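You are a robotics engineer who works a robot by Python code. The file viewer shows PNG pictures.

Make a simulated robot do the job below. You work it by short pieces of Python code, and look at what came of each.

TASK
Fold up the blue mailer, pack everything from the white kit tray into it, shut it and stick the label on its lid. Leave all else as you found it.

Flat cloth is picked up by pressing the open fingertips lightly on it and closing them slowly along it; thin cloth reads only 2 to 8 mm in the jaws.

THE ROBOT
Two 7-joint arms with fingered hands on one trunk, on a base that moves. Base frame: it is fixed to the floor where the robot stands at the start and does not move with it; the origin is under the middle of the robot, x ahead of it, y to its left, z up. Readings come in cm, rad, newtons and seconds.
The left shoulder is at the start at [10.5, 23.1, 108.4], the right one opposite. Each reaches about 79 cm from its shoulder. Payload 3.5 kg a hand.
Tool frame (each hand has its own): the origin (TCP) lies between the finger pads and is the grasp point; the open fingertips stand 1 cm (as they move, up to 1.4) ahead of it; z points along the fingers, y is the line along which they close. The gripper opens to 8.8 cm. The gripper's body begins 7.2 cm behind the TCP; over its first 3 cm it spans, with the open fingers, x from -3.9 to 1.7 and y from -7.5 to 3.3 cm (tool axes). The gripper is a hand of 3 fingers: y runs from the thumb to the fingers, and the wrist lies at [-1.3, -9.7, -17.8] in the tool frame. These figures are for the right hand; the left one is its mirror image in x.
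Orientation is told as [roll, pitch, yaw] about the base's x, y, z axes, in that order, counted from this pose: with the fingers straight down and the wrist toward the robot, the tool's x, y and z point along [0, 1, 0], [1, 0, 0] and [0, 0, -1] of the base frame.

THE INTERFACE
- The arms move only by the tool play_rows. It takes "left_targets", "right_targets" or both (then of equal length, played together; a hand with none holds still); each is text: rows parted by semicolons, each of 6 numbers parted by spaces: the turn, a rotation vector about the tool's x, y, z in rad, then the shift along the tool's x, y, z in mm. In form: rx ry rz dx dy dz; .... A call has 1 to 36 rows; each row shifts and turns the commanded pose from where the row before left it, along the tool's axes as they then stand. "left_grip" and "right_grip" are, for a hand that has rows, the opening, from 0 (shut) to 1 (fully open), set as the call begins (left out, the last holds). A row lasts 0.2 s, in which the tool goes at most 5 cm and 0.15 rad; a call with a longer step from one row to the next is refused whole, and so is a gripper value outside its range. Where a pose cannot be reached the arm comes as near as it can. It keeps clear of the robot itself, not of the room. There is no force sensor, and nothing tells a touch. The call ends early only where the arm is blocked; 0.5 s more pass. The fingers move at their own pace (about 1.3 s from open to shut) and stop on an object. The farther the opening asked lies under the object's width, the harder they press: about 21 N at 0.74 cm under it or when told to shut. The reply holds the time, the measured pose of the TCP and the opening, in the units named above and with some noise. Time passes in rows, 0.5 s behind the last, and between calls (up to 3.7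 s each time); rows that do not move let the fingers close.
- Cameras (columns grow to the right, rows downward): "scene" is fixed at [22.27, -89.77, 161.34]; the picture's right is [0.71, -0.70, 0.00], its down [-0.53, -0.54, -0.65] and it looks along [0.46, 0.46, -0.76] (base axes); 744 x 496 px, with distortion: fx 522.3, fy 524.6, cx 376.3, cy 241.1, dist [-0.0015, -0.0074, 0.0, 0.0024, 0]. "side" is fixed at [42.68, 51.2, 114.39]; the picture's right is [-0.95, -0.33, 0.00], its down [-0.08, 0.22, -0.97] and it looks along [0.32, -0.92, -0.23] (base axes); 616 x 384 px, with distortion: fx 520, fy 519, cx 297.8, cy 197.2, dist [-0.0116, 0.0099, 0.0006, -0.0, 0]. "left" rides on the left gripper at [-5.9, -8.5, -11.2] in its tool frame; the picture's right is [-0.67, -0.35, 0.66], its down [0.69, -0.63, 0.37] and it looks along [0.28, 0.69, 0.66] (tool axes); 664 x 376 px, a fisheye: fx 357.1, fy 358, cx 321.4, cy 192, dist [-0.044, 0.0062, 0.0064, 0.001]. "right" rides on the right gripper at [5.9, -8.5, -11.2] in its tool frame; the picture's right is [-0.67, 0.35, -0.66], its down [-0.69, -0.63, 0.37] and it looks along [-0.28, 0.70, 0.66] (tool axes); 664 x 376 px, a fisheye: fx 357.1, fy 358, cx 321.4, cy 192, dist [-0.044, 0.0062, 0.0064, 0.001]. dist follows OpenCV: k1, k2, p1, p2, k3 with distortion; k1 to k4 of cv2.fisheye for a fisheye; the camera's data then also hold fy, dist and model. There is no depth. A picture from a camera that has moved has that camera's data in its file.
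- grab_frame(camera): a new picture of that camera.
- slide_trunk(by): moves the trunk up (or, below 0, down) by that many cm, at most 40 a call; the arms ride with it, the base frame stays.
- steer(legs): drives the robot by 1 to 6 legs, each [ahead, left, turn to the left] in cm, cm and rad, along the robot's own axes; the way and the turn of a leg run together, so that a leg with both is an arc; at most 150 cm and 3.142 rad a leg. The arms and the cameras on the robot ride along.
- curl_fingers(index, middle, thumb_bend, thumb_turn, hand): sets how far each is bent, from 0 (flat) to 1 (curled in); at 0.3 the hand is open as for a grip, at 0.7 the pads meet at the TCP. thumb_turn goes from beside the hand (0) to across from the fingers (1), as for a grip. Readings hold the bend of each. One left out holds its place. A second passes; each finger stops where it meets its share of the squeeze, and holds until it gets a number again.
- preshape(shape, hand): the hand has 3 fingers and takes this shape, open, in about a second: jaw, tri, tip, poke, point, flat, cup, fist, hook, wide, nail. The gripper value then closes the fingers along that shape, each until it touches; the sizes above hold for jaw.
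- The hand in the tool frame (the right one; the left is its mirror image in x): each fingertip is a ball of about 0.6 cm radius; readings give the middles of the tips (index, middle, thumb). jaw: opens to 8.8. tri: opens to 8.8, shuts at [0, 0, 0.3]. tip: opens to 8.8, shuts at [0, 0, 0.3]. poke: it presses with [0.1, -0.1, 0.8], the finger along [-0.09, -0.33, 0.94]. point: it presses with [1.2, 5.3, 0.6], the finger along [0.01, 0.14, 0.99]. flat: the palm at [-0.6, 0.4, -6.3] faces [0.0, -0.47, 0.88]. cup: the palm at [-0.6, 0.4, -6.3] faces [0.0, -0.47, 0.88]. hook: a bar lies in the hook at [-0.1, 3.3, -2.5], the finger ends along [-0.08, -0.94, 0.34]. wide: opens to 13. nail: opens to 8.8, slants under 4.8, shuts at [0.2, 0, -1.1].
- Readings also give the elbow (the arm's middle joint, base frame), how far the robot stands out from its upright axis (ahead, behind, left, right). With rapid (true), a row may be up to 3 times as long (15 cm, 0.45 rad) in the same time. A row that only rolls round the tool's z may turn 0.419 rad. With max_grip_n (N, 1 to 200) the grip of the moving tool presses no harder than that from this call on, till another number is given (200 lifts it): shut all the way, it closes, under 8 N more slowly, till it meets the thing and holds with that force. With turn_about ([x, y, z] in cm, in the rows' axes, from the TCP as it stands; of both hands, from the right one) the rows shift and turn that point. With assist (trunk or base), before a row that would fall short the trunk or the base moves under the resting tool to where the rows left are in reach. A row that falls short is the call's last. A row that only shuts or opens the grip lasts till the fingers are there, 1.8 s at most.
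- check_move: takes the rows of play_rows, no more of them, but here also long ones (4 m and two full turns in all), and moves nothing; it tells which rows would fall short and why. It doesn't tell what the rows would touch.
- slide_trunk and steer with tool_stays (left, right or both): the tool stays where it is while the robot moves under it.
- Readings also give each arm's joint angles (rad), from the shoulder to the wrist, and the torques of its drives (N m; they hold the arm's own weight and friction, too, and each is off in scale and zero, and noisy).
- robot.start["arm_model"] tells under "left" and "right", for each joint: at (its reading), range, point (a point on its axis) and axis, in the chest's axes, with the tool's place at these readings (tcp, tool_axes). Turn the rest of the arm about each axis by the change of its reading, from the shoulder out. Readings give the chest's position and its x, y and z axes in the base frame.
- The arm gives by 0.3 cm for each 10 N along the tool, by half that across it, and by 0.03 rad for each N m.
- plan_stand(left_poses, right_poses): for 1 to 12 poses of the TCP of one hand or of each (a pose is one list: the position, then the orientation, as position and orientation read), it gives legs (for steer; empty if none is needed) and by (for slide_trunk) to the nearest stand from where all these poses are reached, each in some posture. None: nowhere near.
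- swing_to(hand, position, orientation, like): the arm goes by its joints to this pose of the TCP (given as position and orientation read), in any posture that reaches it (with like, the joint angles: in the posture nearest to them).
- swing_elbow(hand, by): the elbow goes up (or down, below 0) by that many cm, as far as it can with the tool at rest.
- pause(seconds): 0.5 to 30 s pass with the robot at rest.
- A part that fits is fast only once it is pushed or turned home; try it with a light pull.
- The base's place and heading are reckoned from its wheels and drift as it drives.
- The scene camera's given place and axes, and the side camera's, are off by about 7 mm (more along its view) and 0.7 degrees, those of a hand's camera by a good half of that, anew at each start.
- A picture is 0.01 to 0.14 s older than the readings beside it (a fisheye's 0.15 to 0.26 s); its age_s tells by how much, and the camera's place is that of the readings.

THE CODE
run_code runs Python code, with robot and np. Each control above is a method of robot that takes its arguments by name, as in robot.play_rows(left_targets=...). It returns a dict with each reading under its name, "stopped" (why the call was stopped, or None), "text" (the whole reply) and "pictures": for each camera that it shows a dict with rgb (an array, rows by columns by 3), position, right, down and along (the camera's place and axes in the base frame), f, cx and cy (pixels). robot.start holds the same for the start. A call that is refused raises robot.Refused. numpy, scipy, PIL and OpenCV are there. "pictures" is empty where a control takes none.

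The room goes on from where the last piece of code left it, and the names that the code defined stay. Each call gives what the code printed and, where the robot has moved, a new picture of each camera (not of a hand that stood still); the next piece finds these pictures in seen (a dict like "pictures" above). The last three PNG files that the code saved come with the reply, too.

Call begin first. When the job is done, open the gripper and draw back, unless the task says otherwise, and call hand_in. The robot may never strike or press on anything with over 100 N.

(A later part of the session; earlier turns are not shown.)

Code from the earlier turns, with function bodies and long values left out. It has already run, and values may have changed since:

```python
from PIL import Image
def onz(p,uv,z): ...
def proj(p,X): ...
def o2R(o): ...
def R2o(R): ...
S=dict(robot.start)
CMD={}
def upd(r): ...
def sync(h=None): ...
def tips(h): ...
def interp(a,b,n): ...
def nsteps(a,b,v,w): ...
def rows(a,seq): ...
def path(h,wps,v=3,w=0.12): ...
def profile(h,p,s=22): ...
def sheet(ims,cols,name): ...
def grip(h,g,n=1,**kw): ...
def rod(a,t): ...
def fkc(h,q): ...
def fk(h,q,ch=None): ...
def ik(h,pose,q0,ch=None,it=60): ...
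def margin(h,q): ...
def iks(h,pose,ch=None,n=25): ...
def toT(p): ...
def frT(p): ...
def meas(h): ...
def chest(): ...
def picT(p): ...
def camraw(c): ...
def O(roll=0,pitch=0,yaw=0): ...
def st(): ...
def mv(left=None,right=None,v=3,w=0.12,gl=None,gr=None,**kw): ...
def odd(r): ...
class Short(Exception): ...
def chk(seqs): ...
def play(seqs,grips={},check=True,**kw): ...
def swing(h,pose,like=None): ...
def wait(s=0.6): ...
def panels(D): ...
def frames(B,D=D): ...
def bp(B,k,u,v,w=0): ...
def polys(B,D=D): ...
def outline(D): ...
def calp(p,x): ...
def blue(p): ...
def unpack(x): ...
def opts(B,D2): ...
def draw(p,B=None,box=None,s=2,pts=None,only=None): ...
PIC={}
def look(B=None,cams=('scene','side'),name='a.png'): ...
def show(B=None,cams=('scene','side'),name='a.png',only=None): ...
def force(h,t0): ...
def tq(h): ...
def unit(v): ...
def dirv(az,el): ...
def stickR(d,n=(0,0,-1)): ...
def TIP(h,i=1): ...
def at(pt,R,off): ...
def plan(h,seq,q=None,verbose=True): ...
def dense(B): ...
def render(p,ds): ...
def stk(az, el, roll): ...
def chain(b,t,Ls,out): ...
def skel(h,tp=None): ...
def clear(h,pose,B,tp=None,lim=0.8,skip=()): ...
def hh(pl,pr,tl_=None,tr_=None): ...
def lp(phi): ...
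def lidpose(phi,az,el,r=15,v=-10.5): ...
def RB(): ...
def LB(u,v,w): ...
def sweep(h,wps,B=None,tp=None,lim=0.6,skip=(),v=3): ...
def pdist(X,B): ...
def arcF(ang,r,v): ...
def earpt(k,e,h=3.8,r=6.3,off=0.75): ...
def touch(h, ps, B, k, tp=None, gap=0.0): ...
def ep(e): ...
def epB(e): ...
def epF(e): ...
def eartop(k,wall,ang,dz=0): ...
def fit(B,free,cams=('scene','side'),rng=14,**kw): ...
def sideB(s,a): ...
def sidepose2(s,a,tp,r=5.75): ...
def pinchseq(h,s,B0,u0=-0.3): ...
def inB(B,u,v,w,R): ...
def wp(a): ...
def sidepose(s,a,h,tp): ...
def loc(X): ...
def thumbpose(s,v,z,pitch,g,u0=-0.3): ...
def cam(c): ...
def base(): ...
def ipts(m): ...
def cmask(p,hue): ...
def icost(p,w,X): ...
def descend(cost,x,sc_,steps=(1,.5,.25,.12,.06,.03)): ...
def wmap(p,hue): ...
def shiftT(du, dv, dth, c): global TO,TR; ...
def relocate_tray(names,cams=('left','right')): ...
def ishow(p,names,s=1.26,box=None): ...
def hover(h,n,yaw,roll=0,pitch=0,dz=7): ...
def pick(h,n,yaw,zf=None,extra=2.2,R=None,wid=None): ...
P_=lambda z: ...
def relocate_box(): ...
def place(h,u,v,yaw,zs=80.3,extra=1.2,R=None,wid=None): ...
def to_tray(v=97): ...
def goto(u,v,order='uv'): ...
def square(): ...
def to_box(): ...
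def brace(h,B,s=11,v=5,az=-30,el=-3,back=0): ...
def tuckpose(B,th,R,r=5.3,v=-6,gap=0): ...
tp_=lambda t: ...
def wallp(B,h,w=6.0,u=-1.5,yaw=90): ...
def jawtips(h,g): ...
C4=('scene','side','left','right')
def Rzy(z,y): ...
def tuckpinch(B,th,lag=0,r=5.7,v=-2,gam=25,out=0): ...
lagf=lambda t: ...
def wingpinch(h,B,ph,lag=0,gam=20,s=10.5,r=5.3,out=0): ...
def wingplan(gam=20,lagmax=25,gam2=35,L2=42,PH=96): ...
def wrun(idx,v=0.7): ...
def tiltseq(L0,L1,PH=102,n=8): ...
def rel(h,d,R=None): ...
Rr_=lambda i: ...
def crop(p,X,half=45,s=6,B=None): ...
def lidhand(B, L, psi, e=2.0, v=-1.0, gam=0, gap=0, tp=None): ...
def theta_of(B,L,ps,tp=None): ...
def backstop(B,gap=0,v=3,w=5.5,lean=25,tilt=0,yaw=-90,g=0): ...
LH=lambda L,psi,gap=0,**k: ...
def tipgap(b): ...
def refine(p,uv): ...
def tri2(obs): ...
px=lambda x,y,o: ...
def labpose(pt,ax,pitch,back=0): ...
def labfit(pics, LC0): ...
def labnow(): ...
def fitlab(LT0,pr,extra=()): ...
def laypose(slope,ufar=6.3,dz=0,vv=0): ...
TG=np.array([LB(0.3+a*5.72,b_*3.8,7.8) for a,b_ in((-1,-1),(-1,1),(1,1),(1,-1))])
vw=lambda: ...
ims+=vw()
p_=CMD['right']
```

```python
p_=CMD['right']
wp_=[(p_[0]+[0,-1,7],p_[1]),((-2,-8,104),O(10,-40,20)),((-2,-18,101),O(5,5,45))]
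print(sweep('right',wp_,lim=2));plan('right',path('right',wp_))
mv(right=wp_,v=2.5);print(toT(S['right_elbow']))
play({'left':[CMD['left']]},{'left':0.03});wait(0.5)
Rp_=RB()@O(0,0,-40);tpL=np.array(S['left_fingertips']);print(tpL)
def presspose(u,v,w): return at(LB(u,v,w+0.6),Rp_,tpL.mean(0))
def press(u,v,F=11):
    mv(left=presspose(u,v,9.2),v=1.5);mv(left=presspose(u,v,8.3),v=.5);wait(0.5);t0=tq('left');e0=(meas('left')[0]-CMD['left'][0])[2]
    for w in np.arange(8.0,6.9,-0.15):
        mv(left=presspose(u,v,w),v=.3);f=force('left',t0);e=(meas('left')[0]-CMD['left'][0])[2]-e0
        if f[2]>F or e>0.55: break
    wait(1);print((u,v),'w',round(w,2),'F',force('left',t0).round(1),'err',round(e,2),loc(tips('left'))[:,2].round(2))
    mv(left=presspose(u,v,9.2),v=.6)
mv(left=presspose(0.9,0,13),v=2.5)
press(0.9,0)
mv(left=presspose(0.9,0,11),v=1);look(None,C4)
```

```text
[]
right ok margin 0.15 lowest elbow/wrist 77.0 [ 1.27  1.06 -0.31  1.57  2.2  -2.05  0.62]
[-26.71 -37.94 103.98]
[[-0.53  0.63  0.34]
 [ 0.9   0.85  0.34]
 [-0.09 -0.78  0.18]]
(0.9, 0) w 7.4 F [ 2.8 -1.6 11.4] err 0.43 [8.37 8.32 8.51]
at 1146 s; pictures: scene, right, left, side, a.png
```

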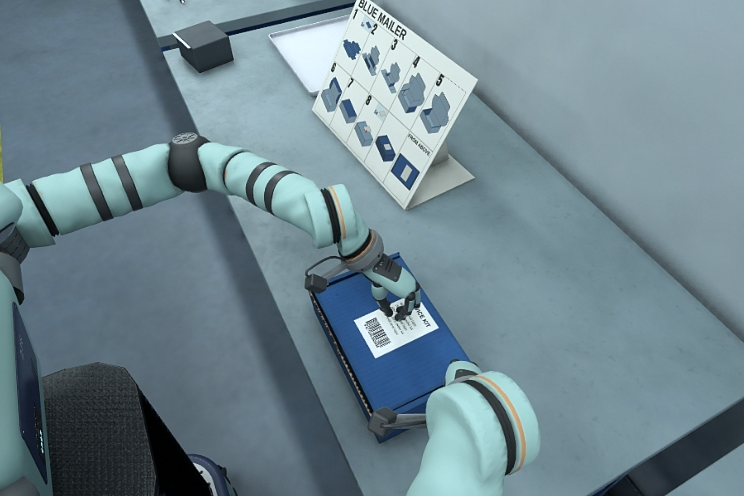

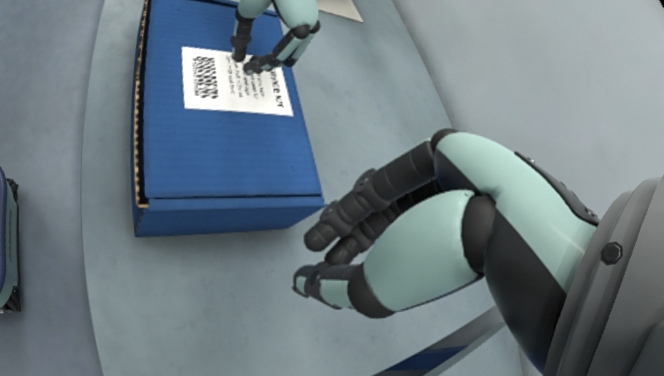

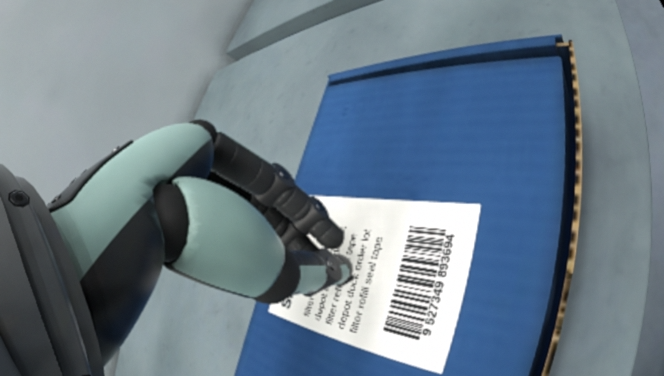

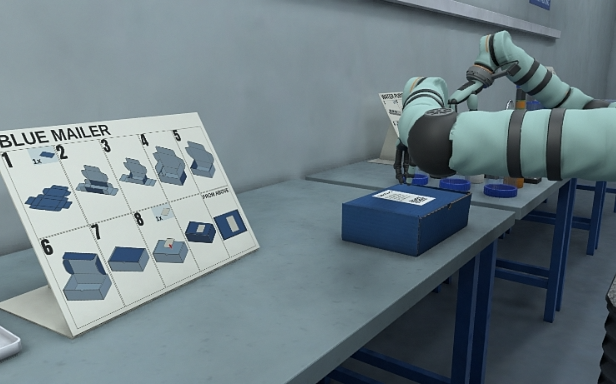

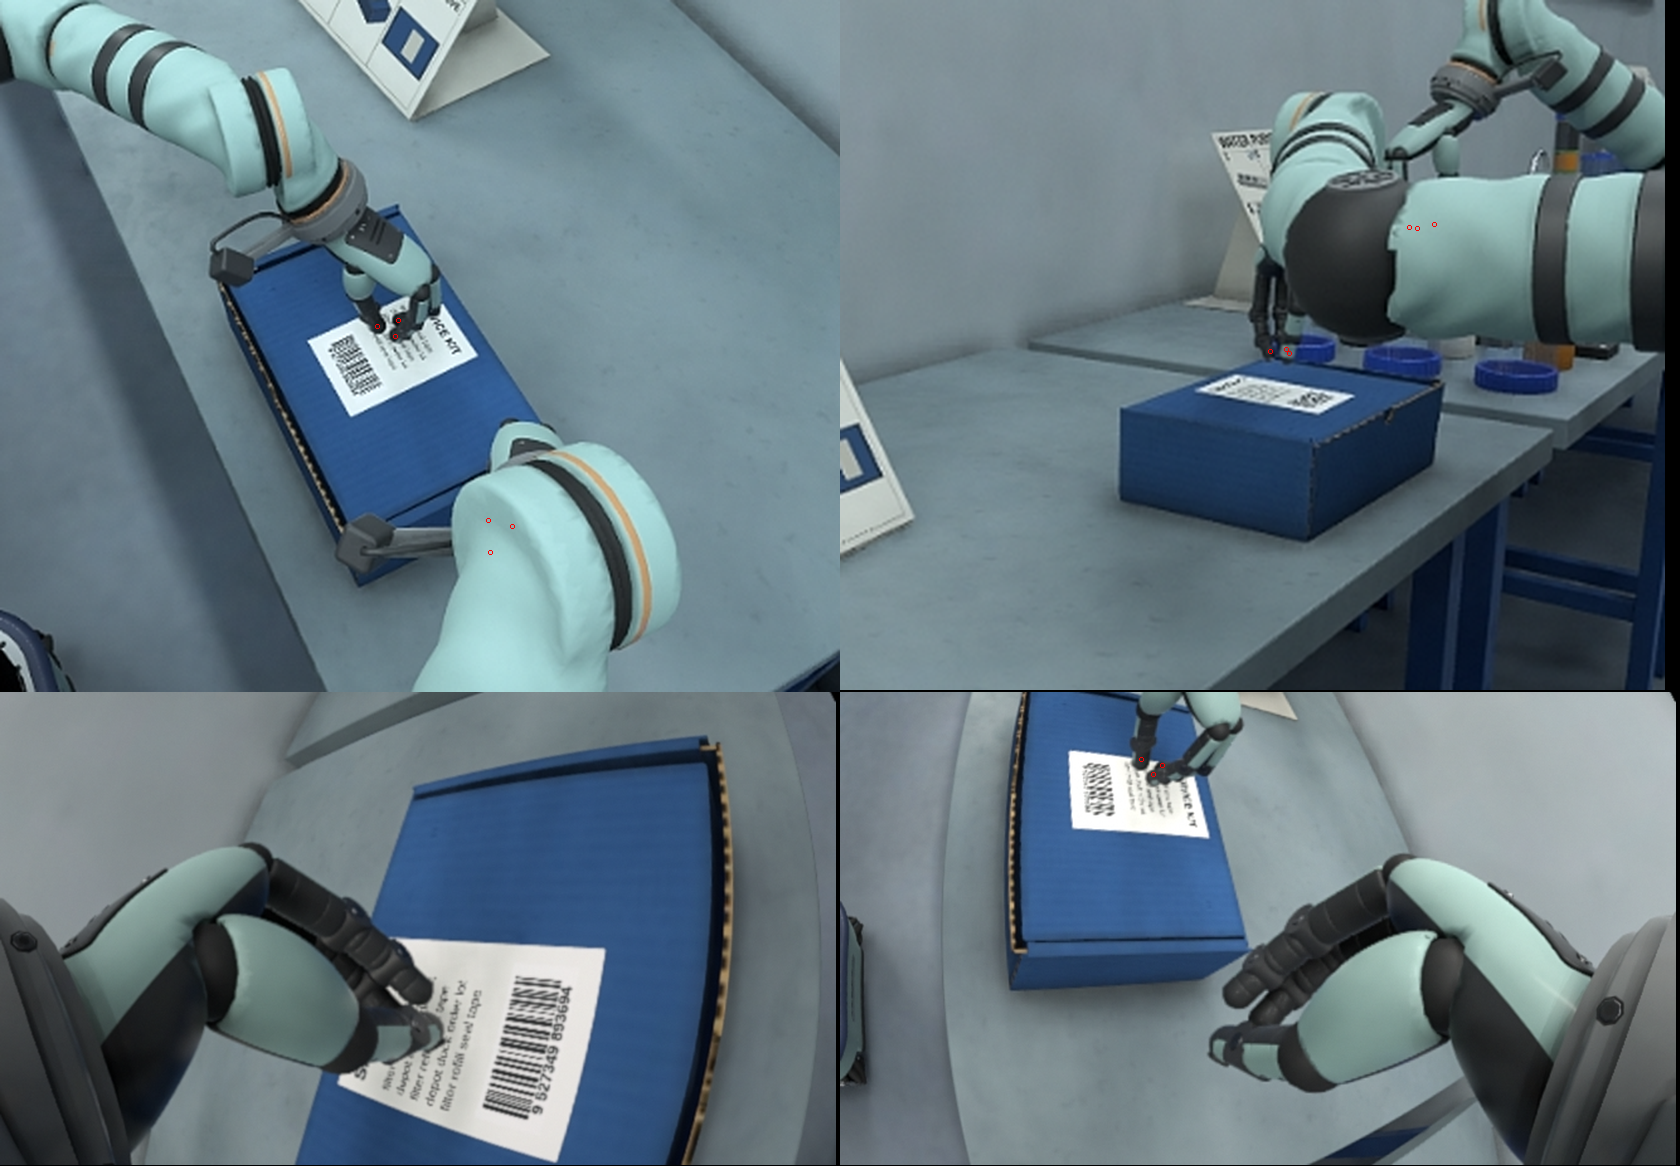

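```python
for u_,v_ in((5.0,2.3),(5.0,-2.3),(0.9,-2.3),(-3.2,-2.3),(-3.2,2.3),(0.9,2.3)): press(u_,v_,F=8)
away=presspose(0.9,12,16)
mv(left=[presspose(0.9,2.3,12),away],v=2);wait();A0=[cam('scene'),cam('right')]
# rub test
mv(left=[presspose(-3.2,1,12),presspose(-3.2,1,8.3)],v=2);wait(0.5);t0=tq('left')
mv(left=presspose(-3.2,1,7.62),v=.3);wait(.5);print('down',force('left',t0).round(1))
mv(left=presspose(-3.2,-0.3,7.62),v=.2);print('rub',force('left',t0).round(1),loc(tips('left')).round(2))
mv(left=presspose(-3.2,-0.3,9.2),v=.5);mv(left=[presspose(-3.2,-0.3,12),away],v=2);wait();A1=[cam('scene'),cam('right')]
sheet([draw(p,None,bx,4) for P2 in(A0,A1) for p,bx in zip(P2,((290,240,500,400),(110,0,320,160)))],2,'b.png')
for A_ in(A0,A1):
    print([loc(np.array([onz(p,x,88.0) for x in refine(p,proj(p,TG+[0.6,0,0]))]))[:,:2].round(2).tolist() for p in A_])
```

```text
(5.0, 2.3) w 7.55 F [ 1.8 -0.4  9.3] err 0.31 [8.51 8.48 8.63]
(5.0, -2.3) w 7.55 F [ 3.7 -2.5  8.7] err 0.5 [8.58 8.52 8.59]
(0.9, -2.3) w 7.4 F [ 2.5 -2.   9.3] err 0.44 [8.41 8.26 8.44]
(-3.2, -2.3) w 7.25 F [ 3.5 -5.5  9.8] err 0.62 [8.24 8.33 8.42]
(-3.2, 2.3) w 7.55 F [ 1.6 -0.6  7.1] err 0.52 [8.28 8.21 8.3 ]
(0.9, 2.3) w 7.55 F [ 0.8  1.  10.6] err 0.37 [8.34 8.43 8.51]
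down [-1.   1.5  4.8]
rub [-2.1  4.5  4.9] [[-3.31 -0.96  8.21]
 [-2.46  0.05  8.2 ]
 [-4.09  0.31  8.29]]
[[[-4.49, -3.79], [-4.68, 3.81], [6.81, 4.2], [6.99, -3.4]], [[-4.57, -4.01], [-4.7, 3.63], [6.81, 4.24], [7.0, -3.52]]]
[[[-4.49, -3.79], [-4.68, 3.81], [6.81, 4.2], [6.99, -3.4]], [[-4.57, -3.99], [-4.72, 3.64], [6.82, 4.25], [6.99, -3.51]]]
at 1199 s; pictures: scene, left, side, b.png
```

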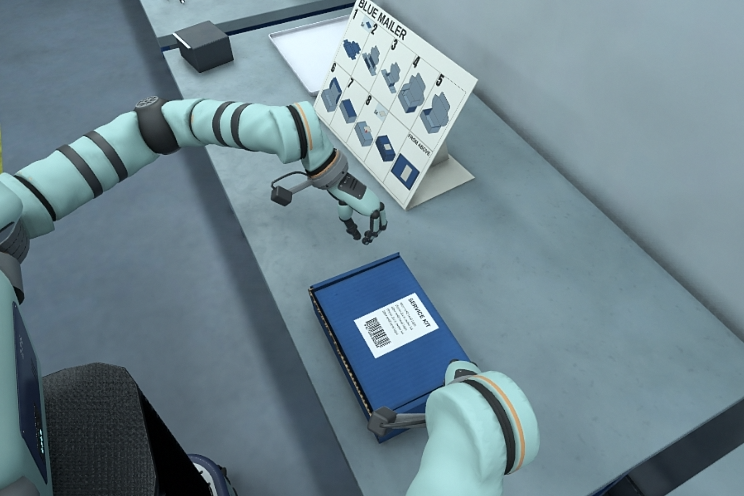

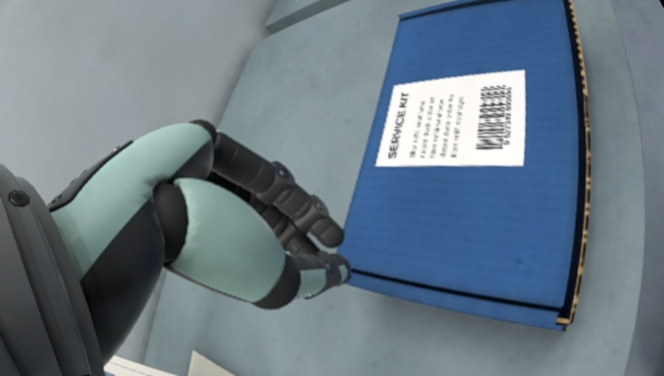

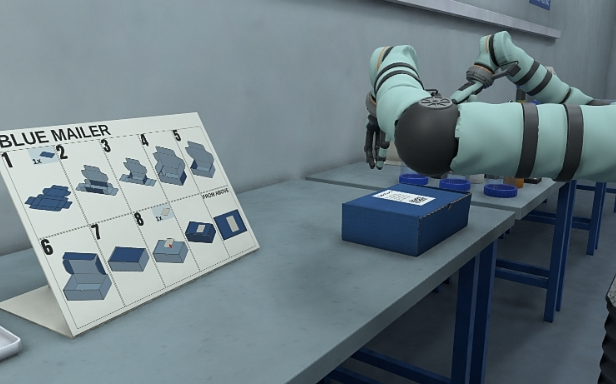

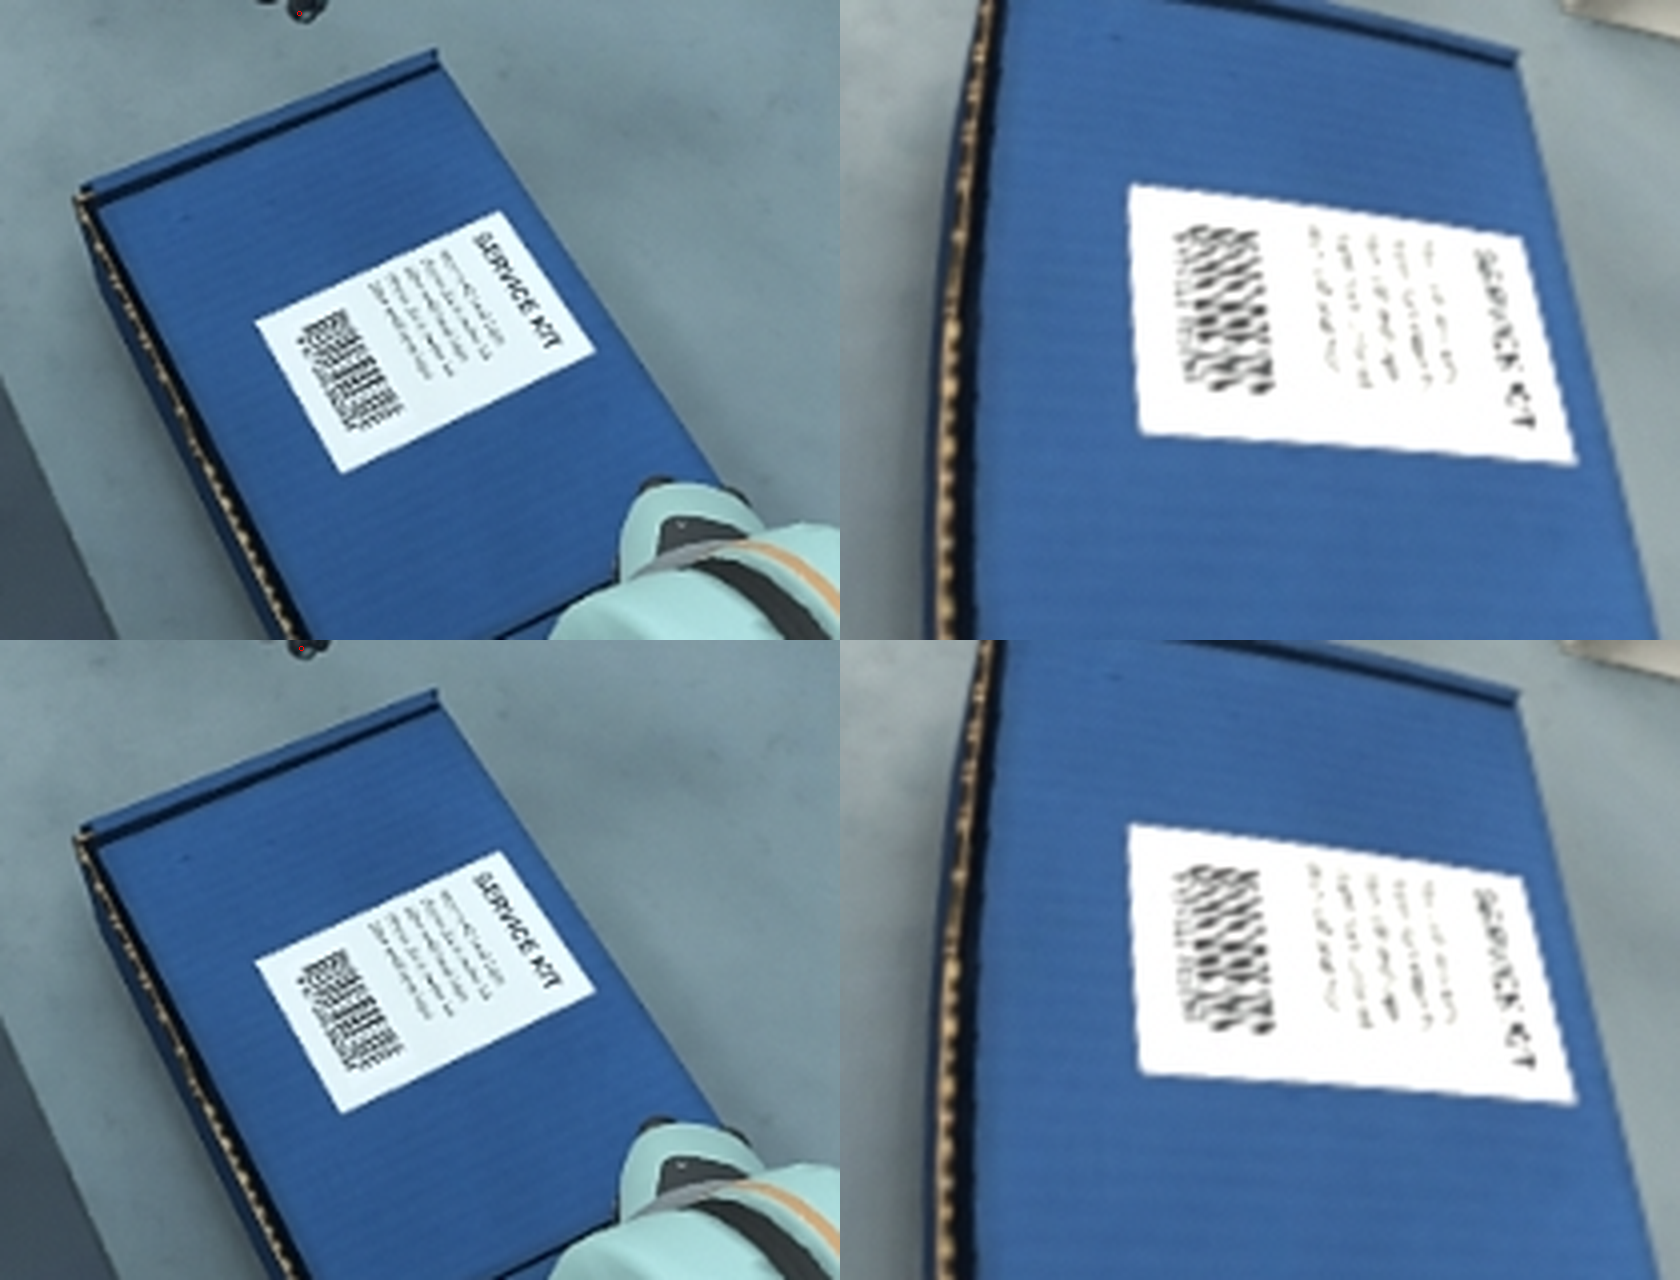

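```python
mv(left=((-10,26,104),O(0,5,-45)),right=((-10,-19,104),O(5,5,45)),gl=1,gr=1,v=2.5,max_grip_n=200);wait(1)
F0=[cam(c) for c in C4]
r=upd(robot.slide_trunk(by=6.0));sync()
goto(-70,7,'u');wait(20)
F1=[cam(c) for c in('scene','side')]
for a_,b_,bx in zip(F0,F1,((300,245,490,450),(335,180,480,262))):
    x=np.asarray(a_['rgb'],float)[bx[1]:bx[3],bx[0]:bx[2]];y=np.asarray(b_['rgb'],float)[bx[1]:bx[3],bx[0]:bx[2]];print(a_['name'],np.abs(x-y).mean().round(1))
print(meas('left')[0],meas('right')[0],S['left_gripper_width'],S['right_gripper_width'])
sheet([draw(F1[0],None,(280,235,510,455),3.6),draw(F1[1],None,(325,150,490,280),5),draw(F0[2],None,None,1.24),draw(F0[3],None,None,1.24)],2,'a.png')
s0=robot.start['pictures']['scene'];sheet([Image.fromarray(np.asarray(s0['rgb'])),Image.fromarray(np.asarray(F1[0]['rgb'])),Image.fromarray(np.asarray(robot.start['pictures']['side']['rgb'])),Image.fromarray(np.asarray(F1[1]['rgb']))],2,'b.png')
```

```text
base [-70.19   6.71   0.01]
scene 12.5
side 2.7
[-21.21  26.45 109.93] [-20.98 -18.84 110.02] 8.02 8.82
at 1228 s; pictures: scene, right, left, side, a.png, b.png
```

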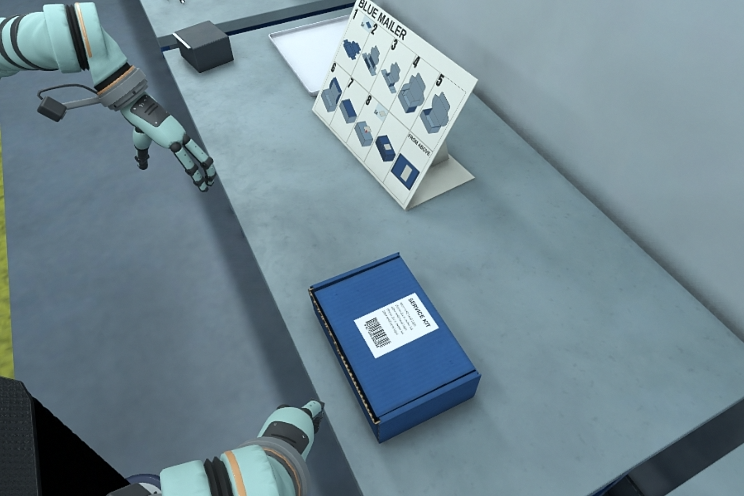

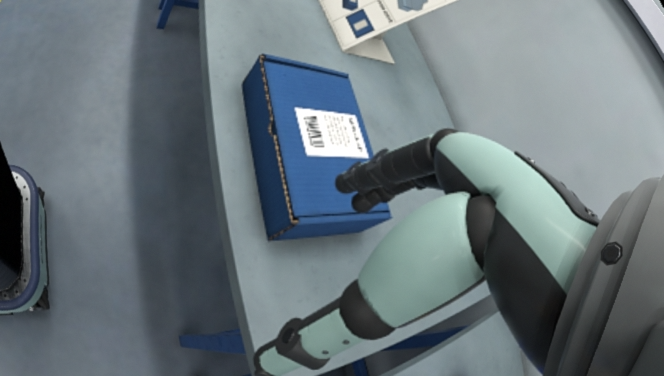

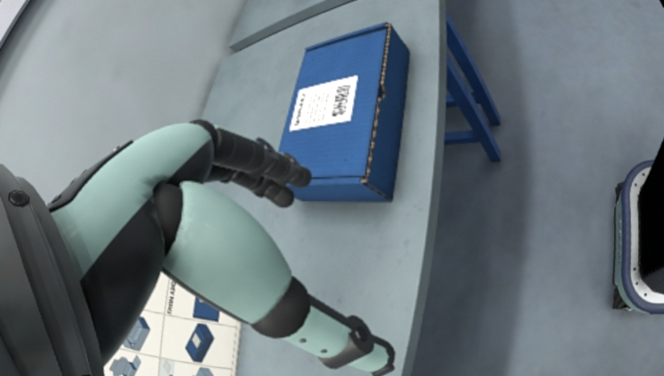

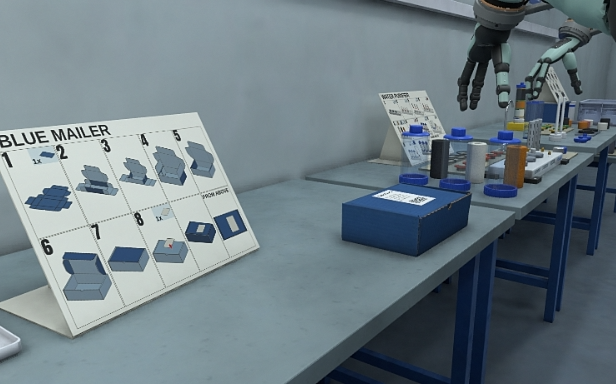

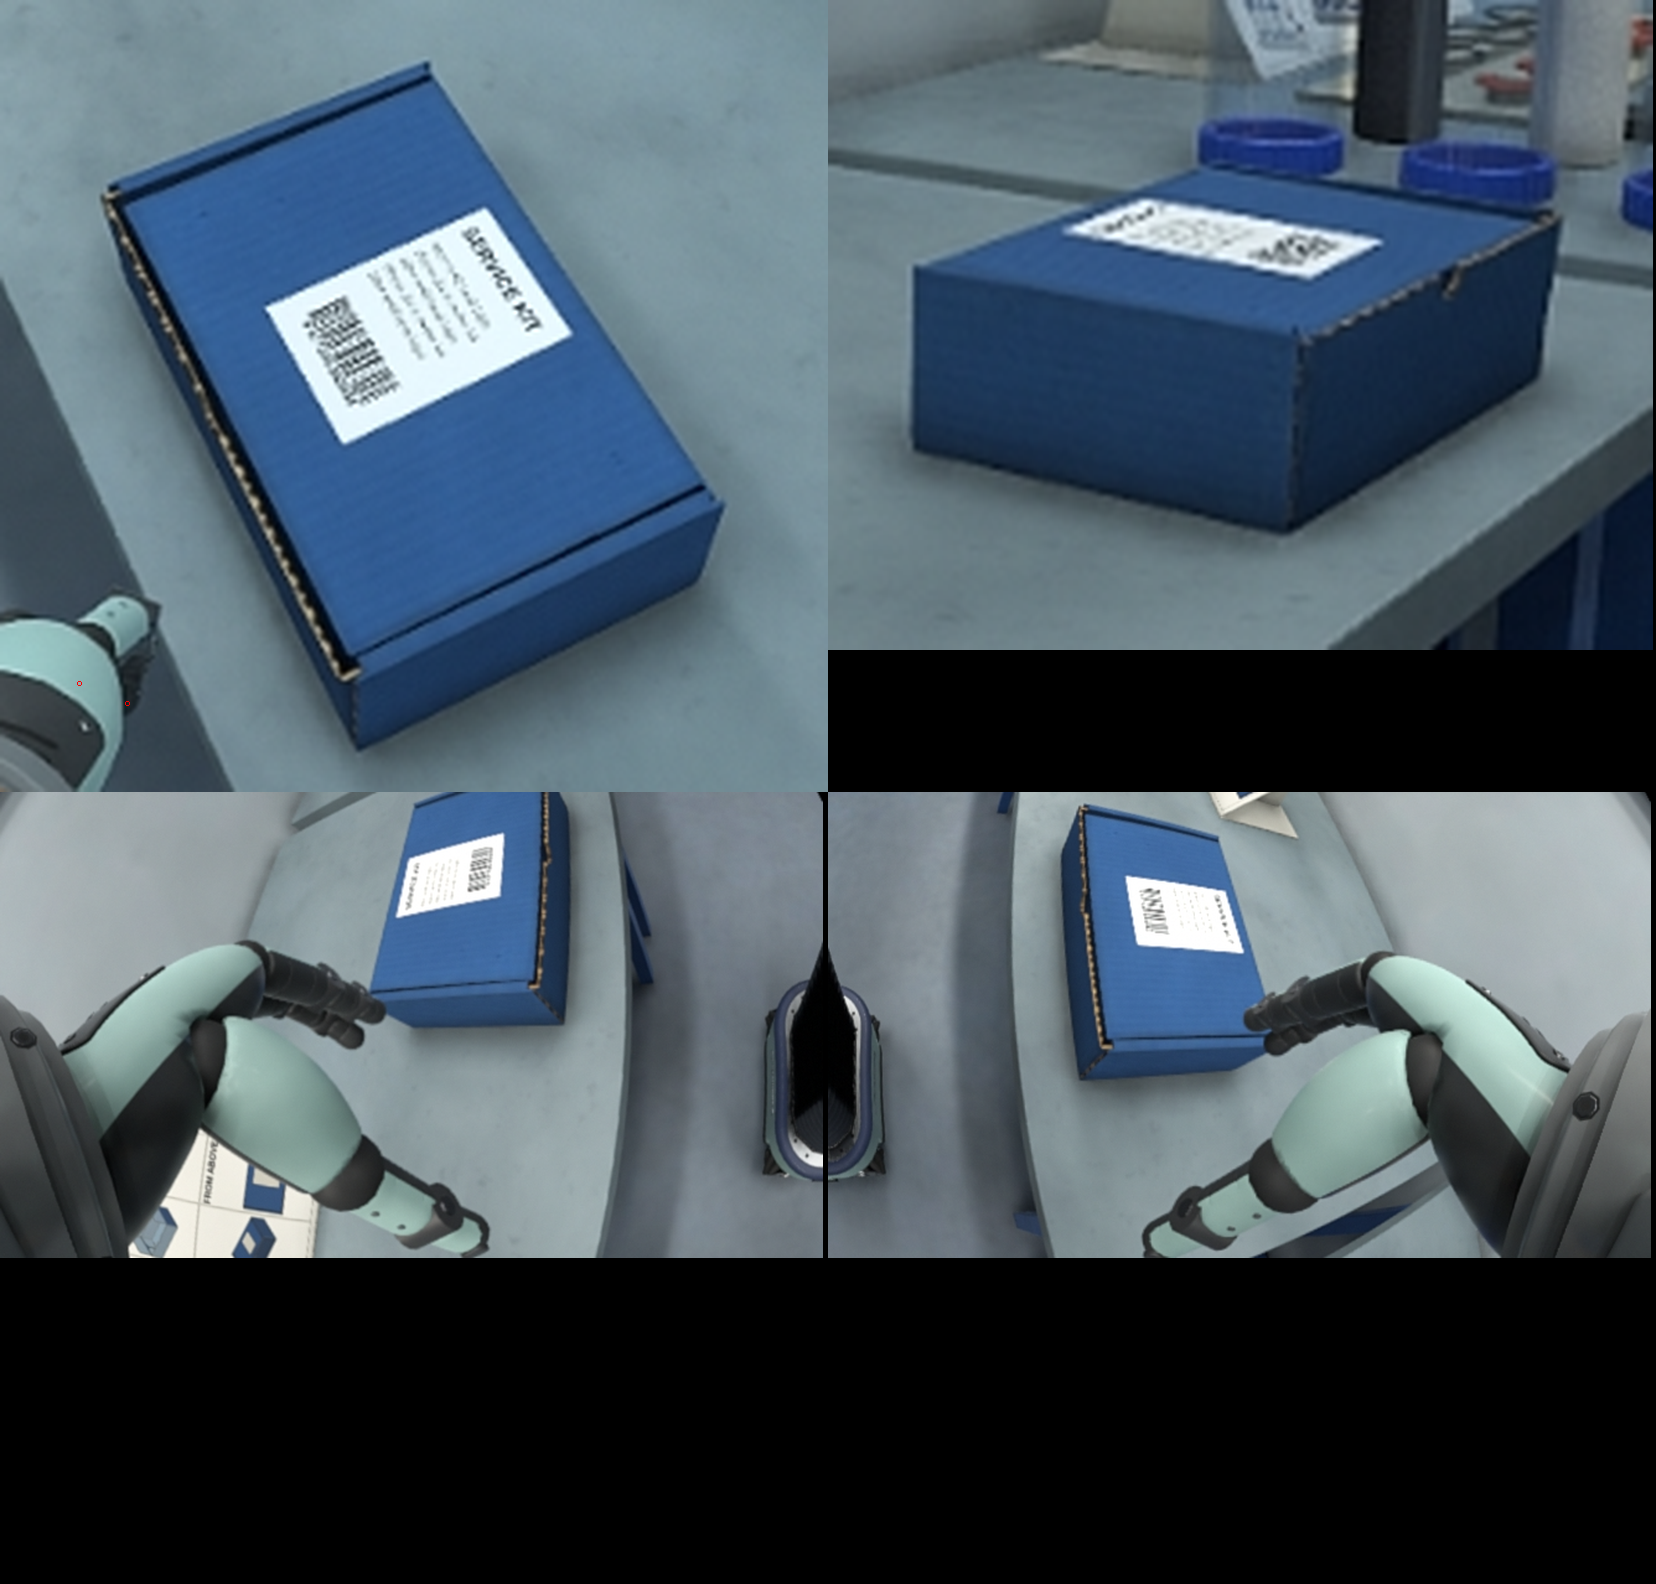

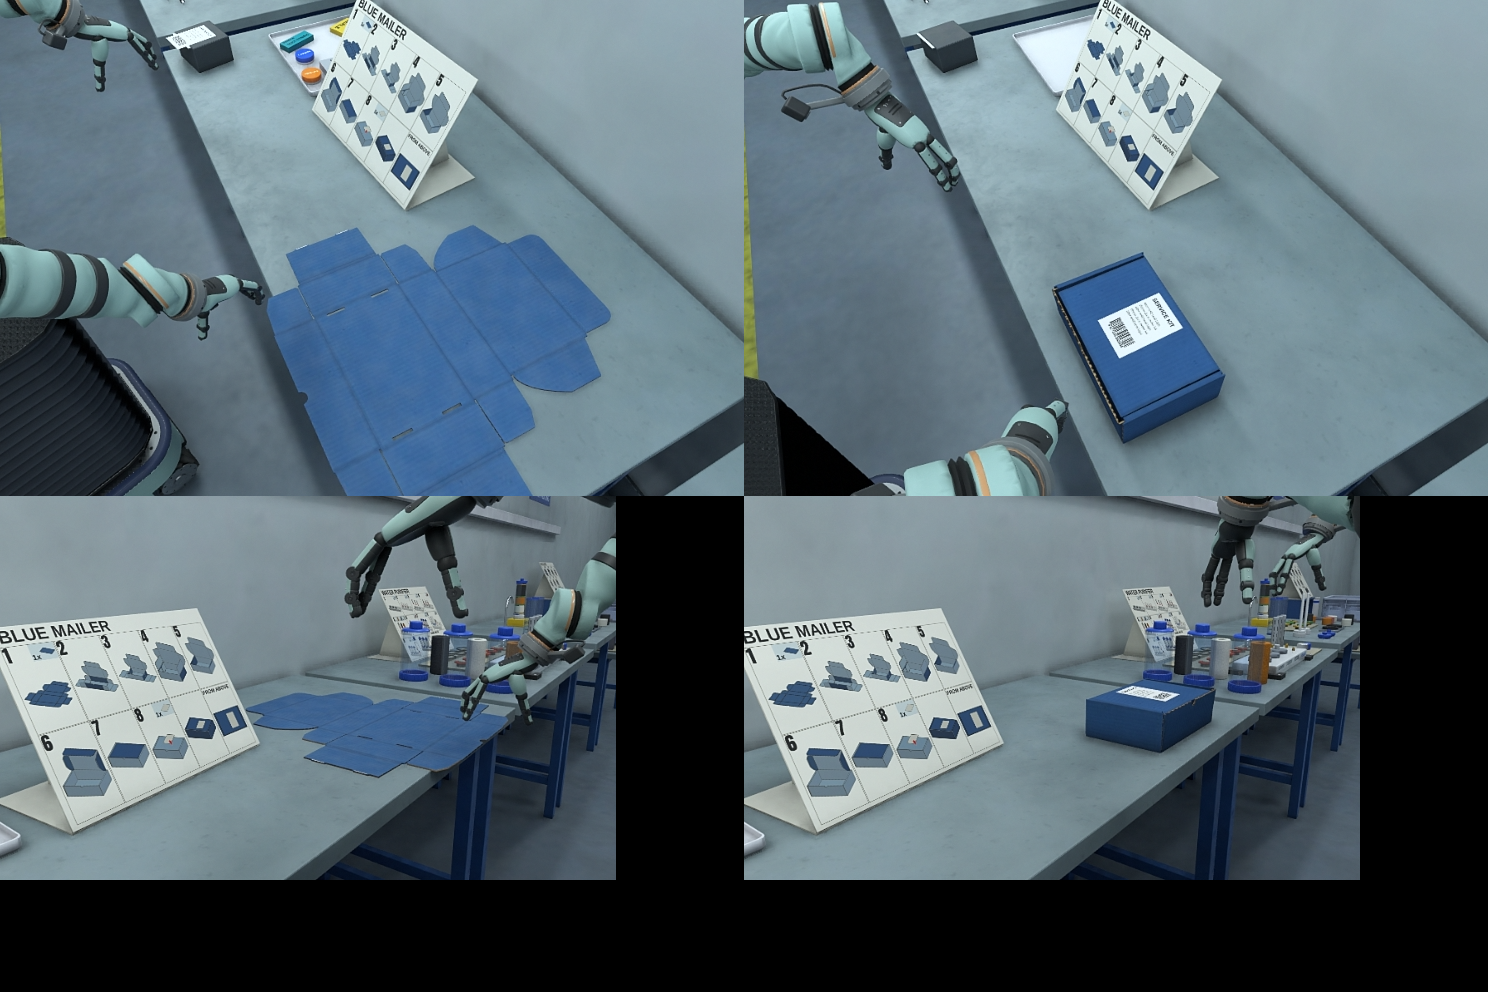

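Request:
hand_in()

```text
Handed in.
```

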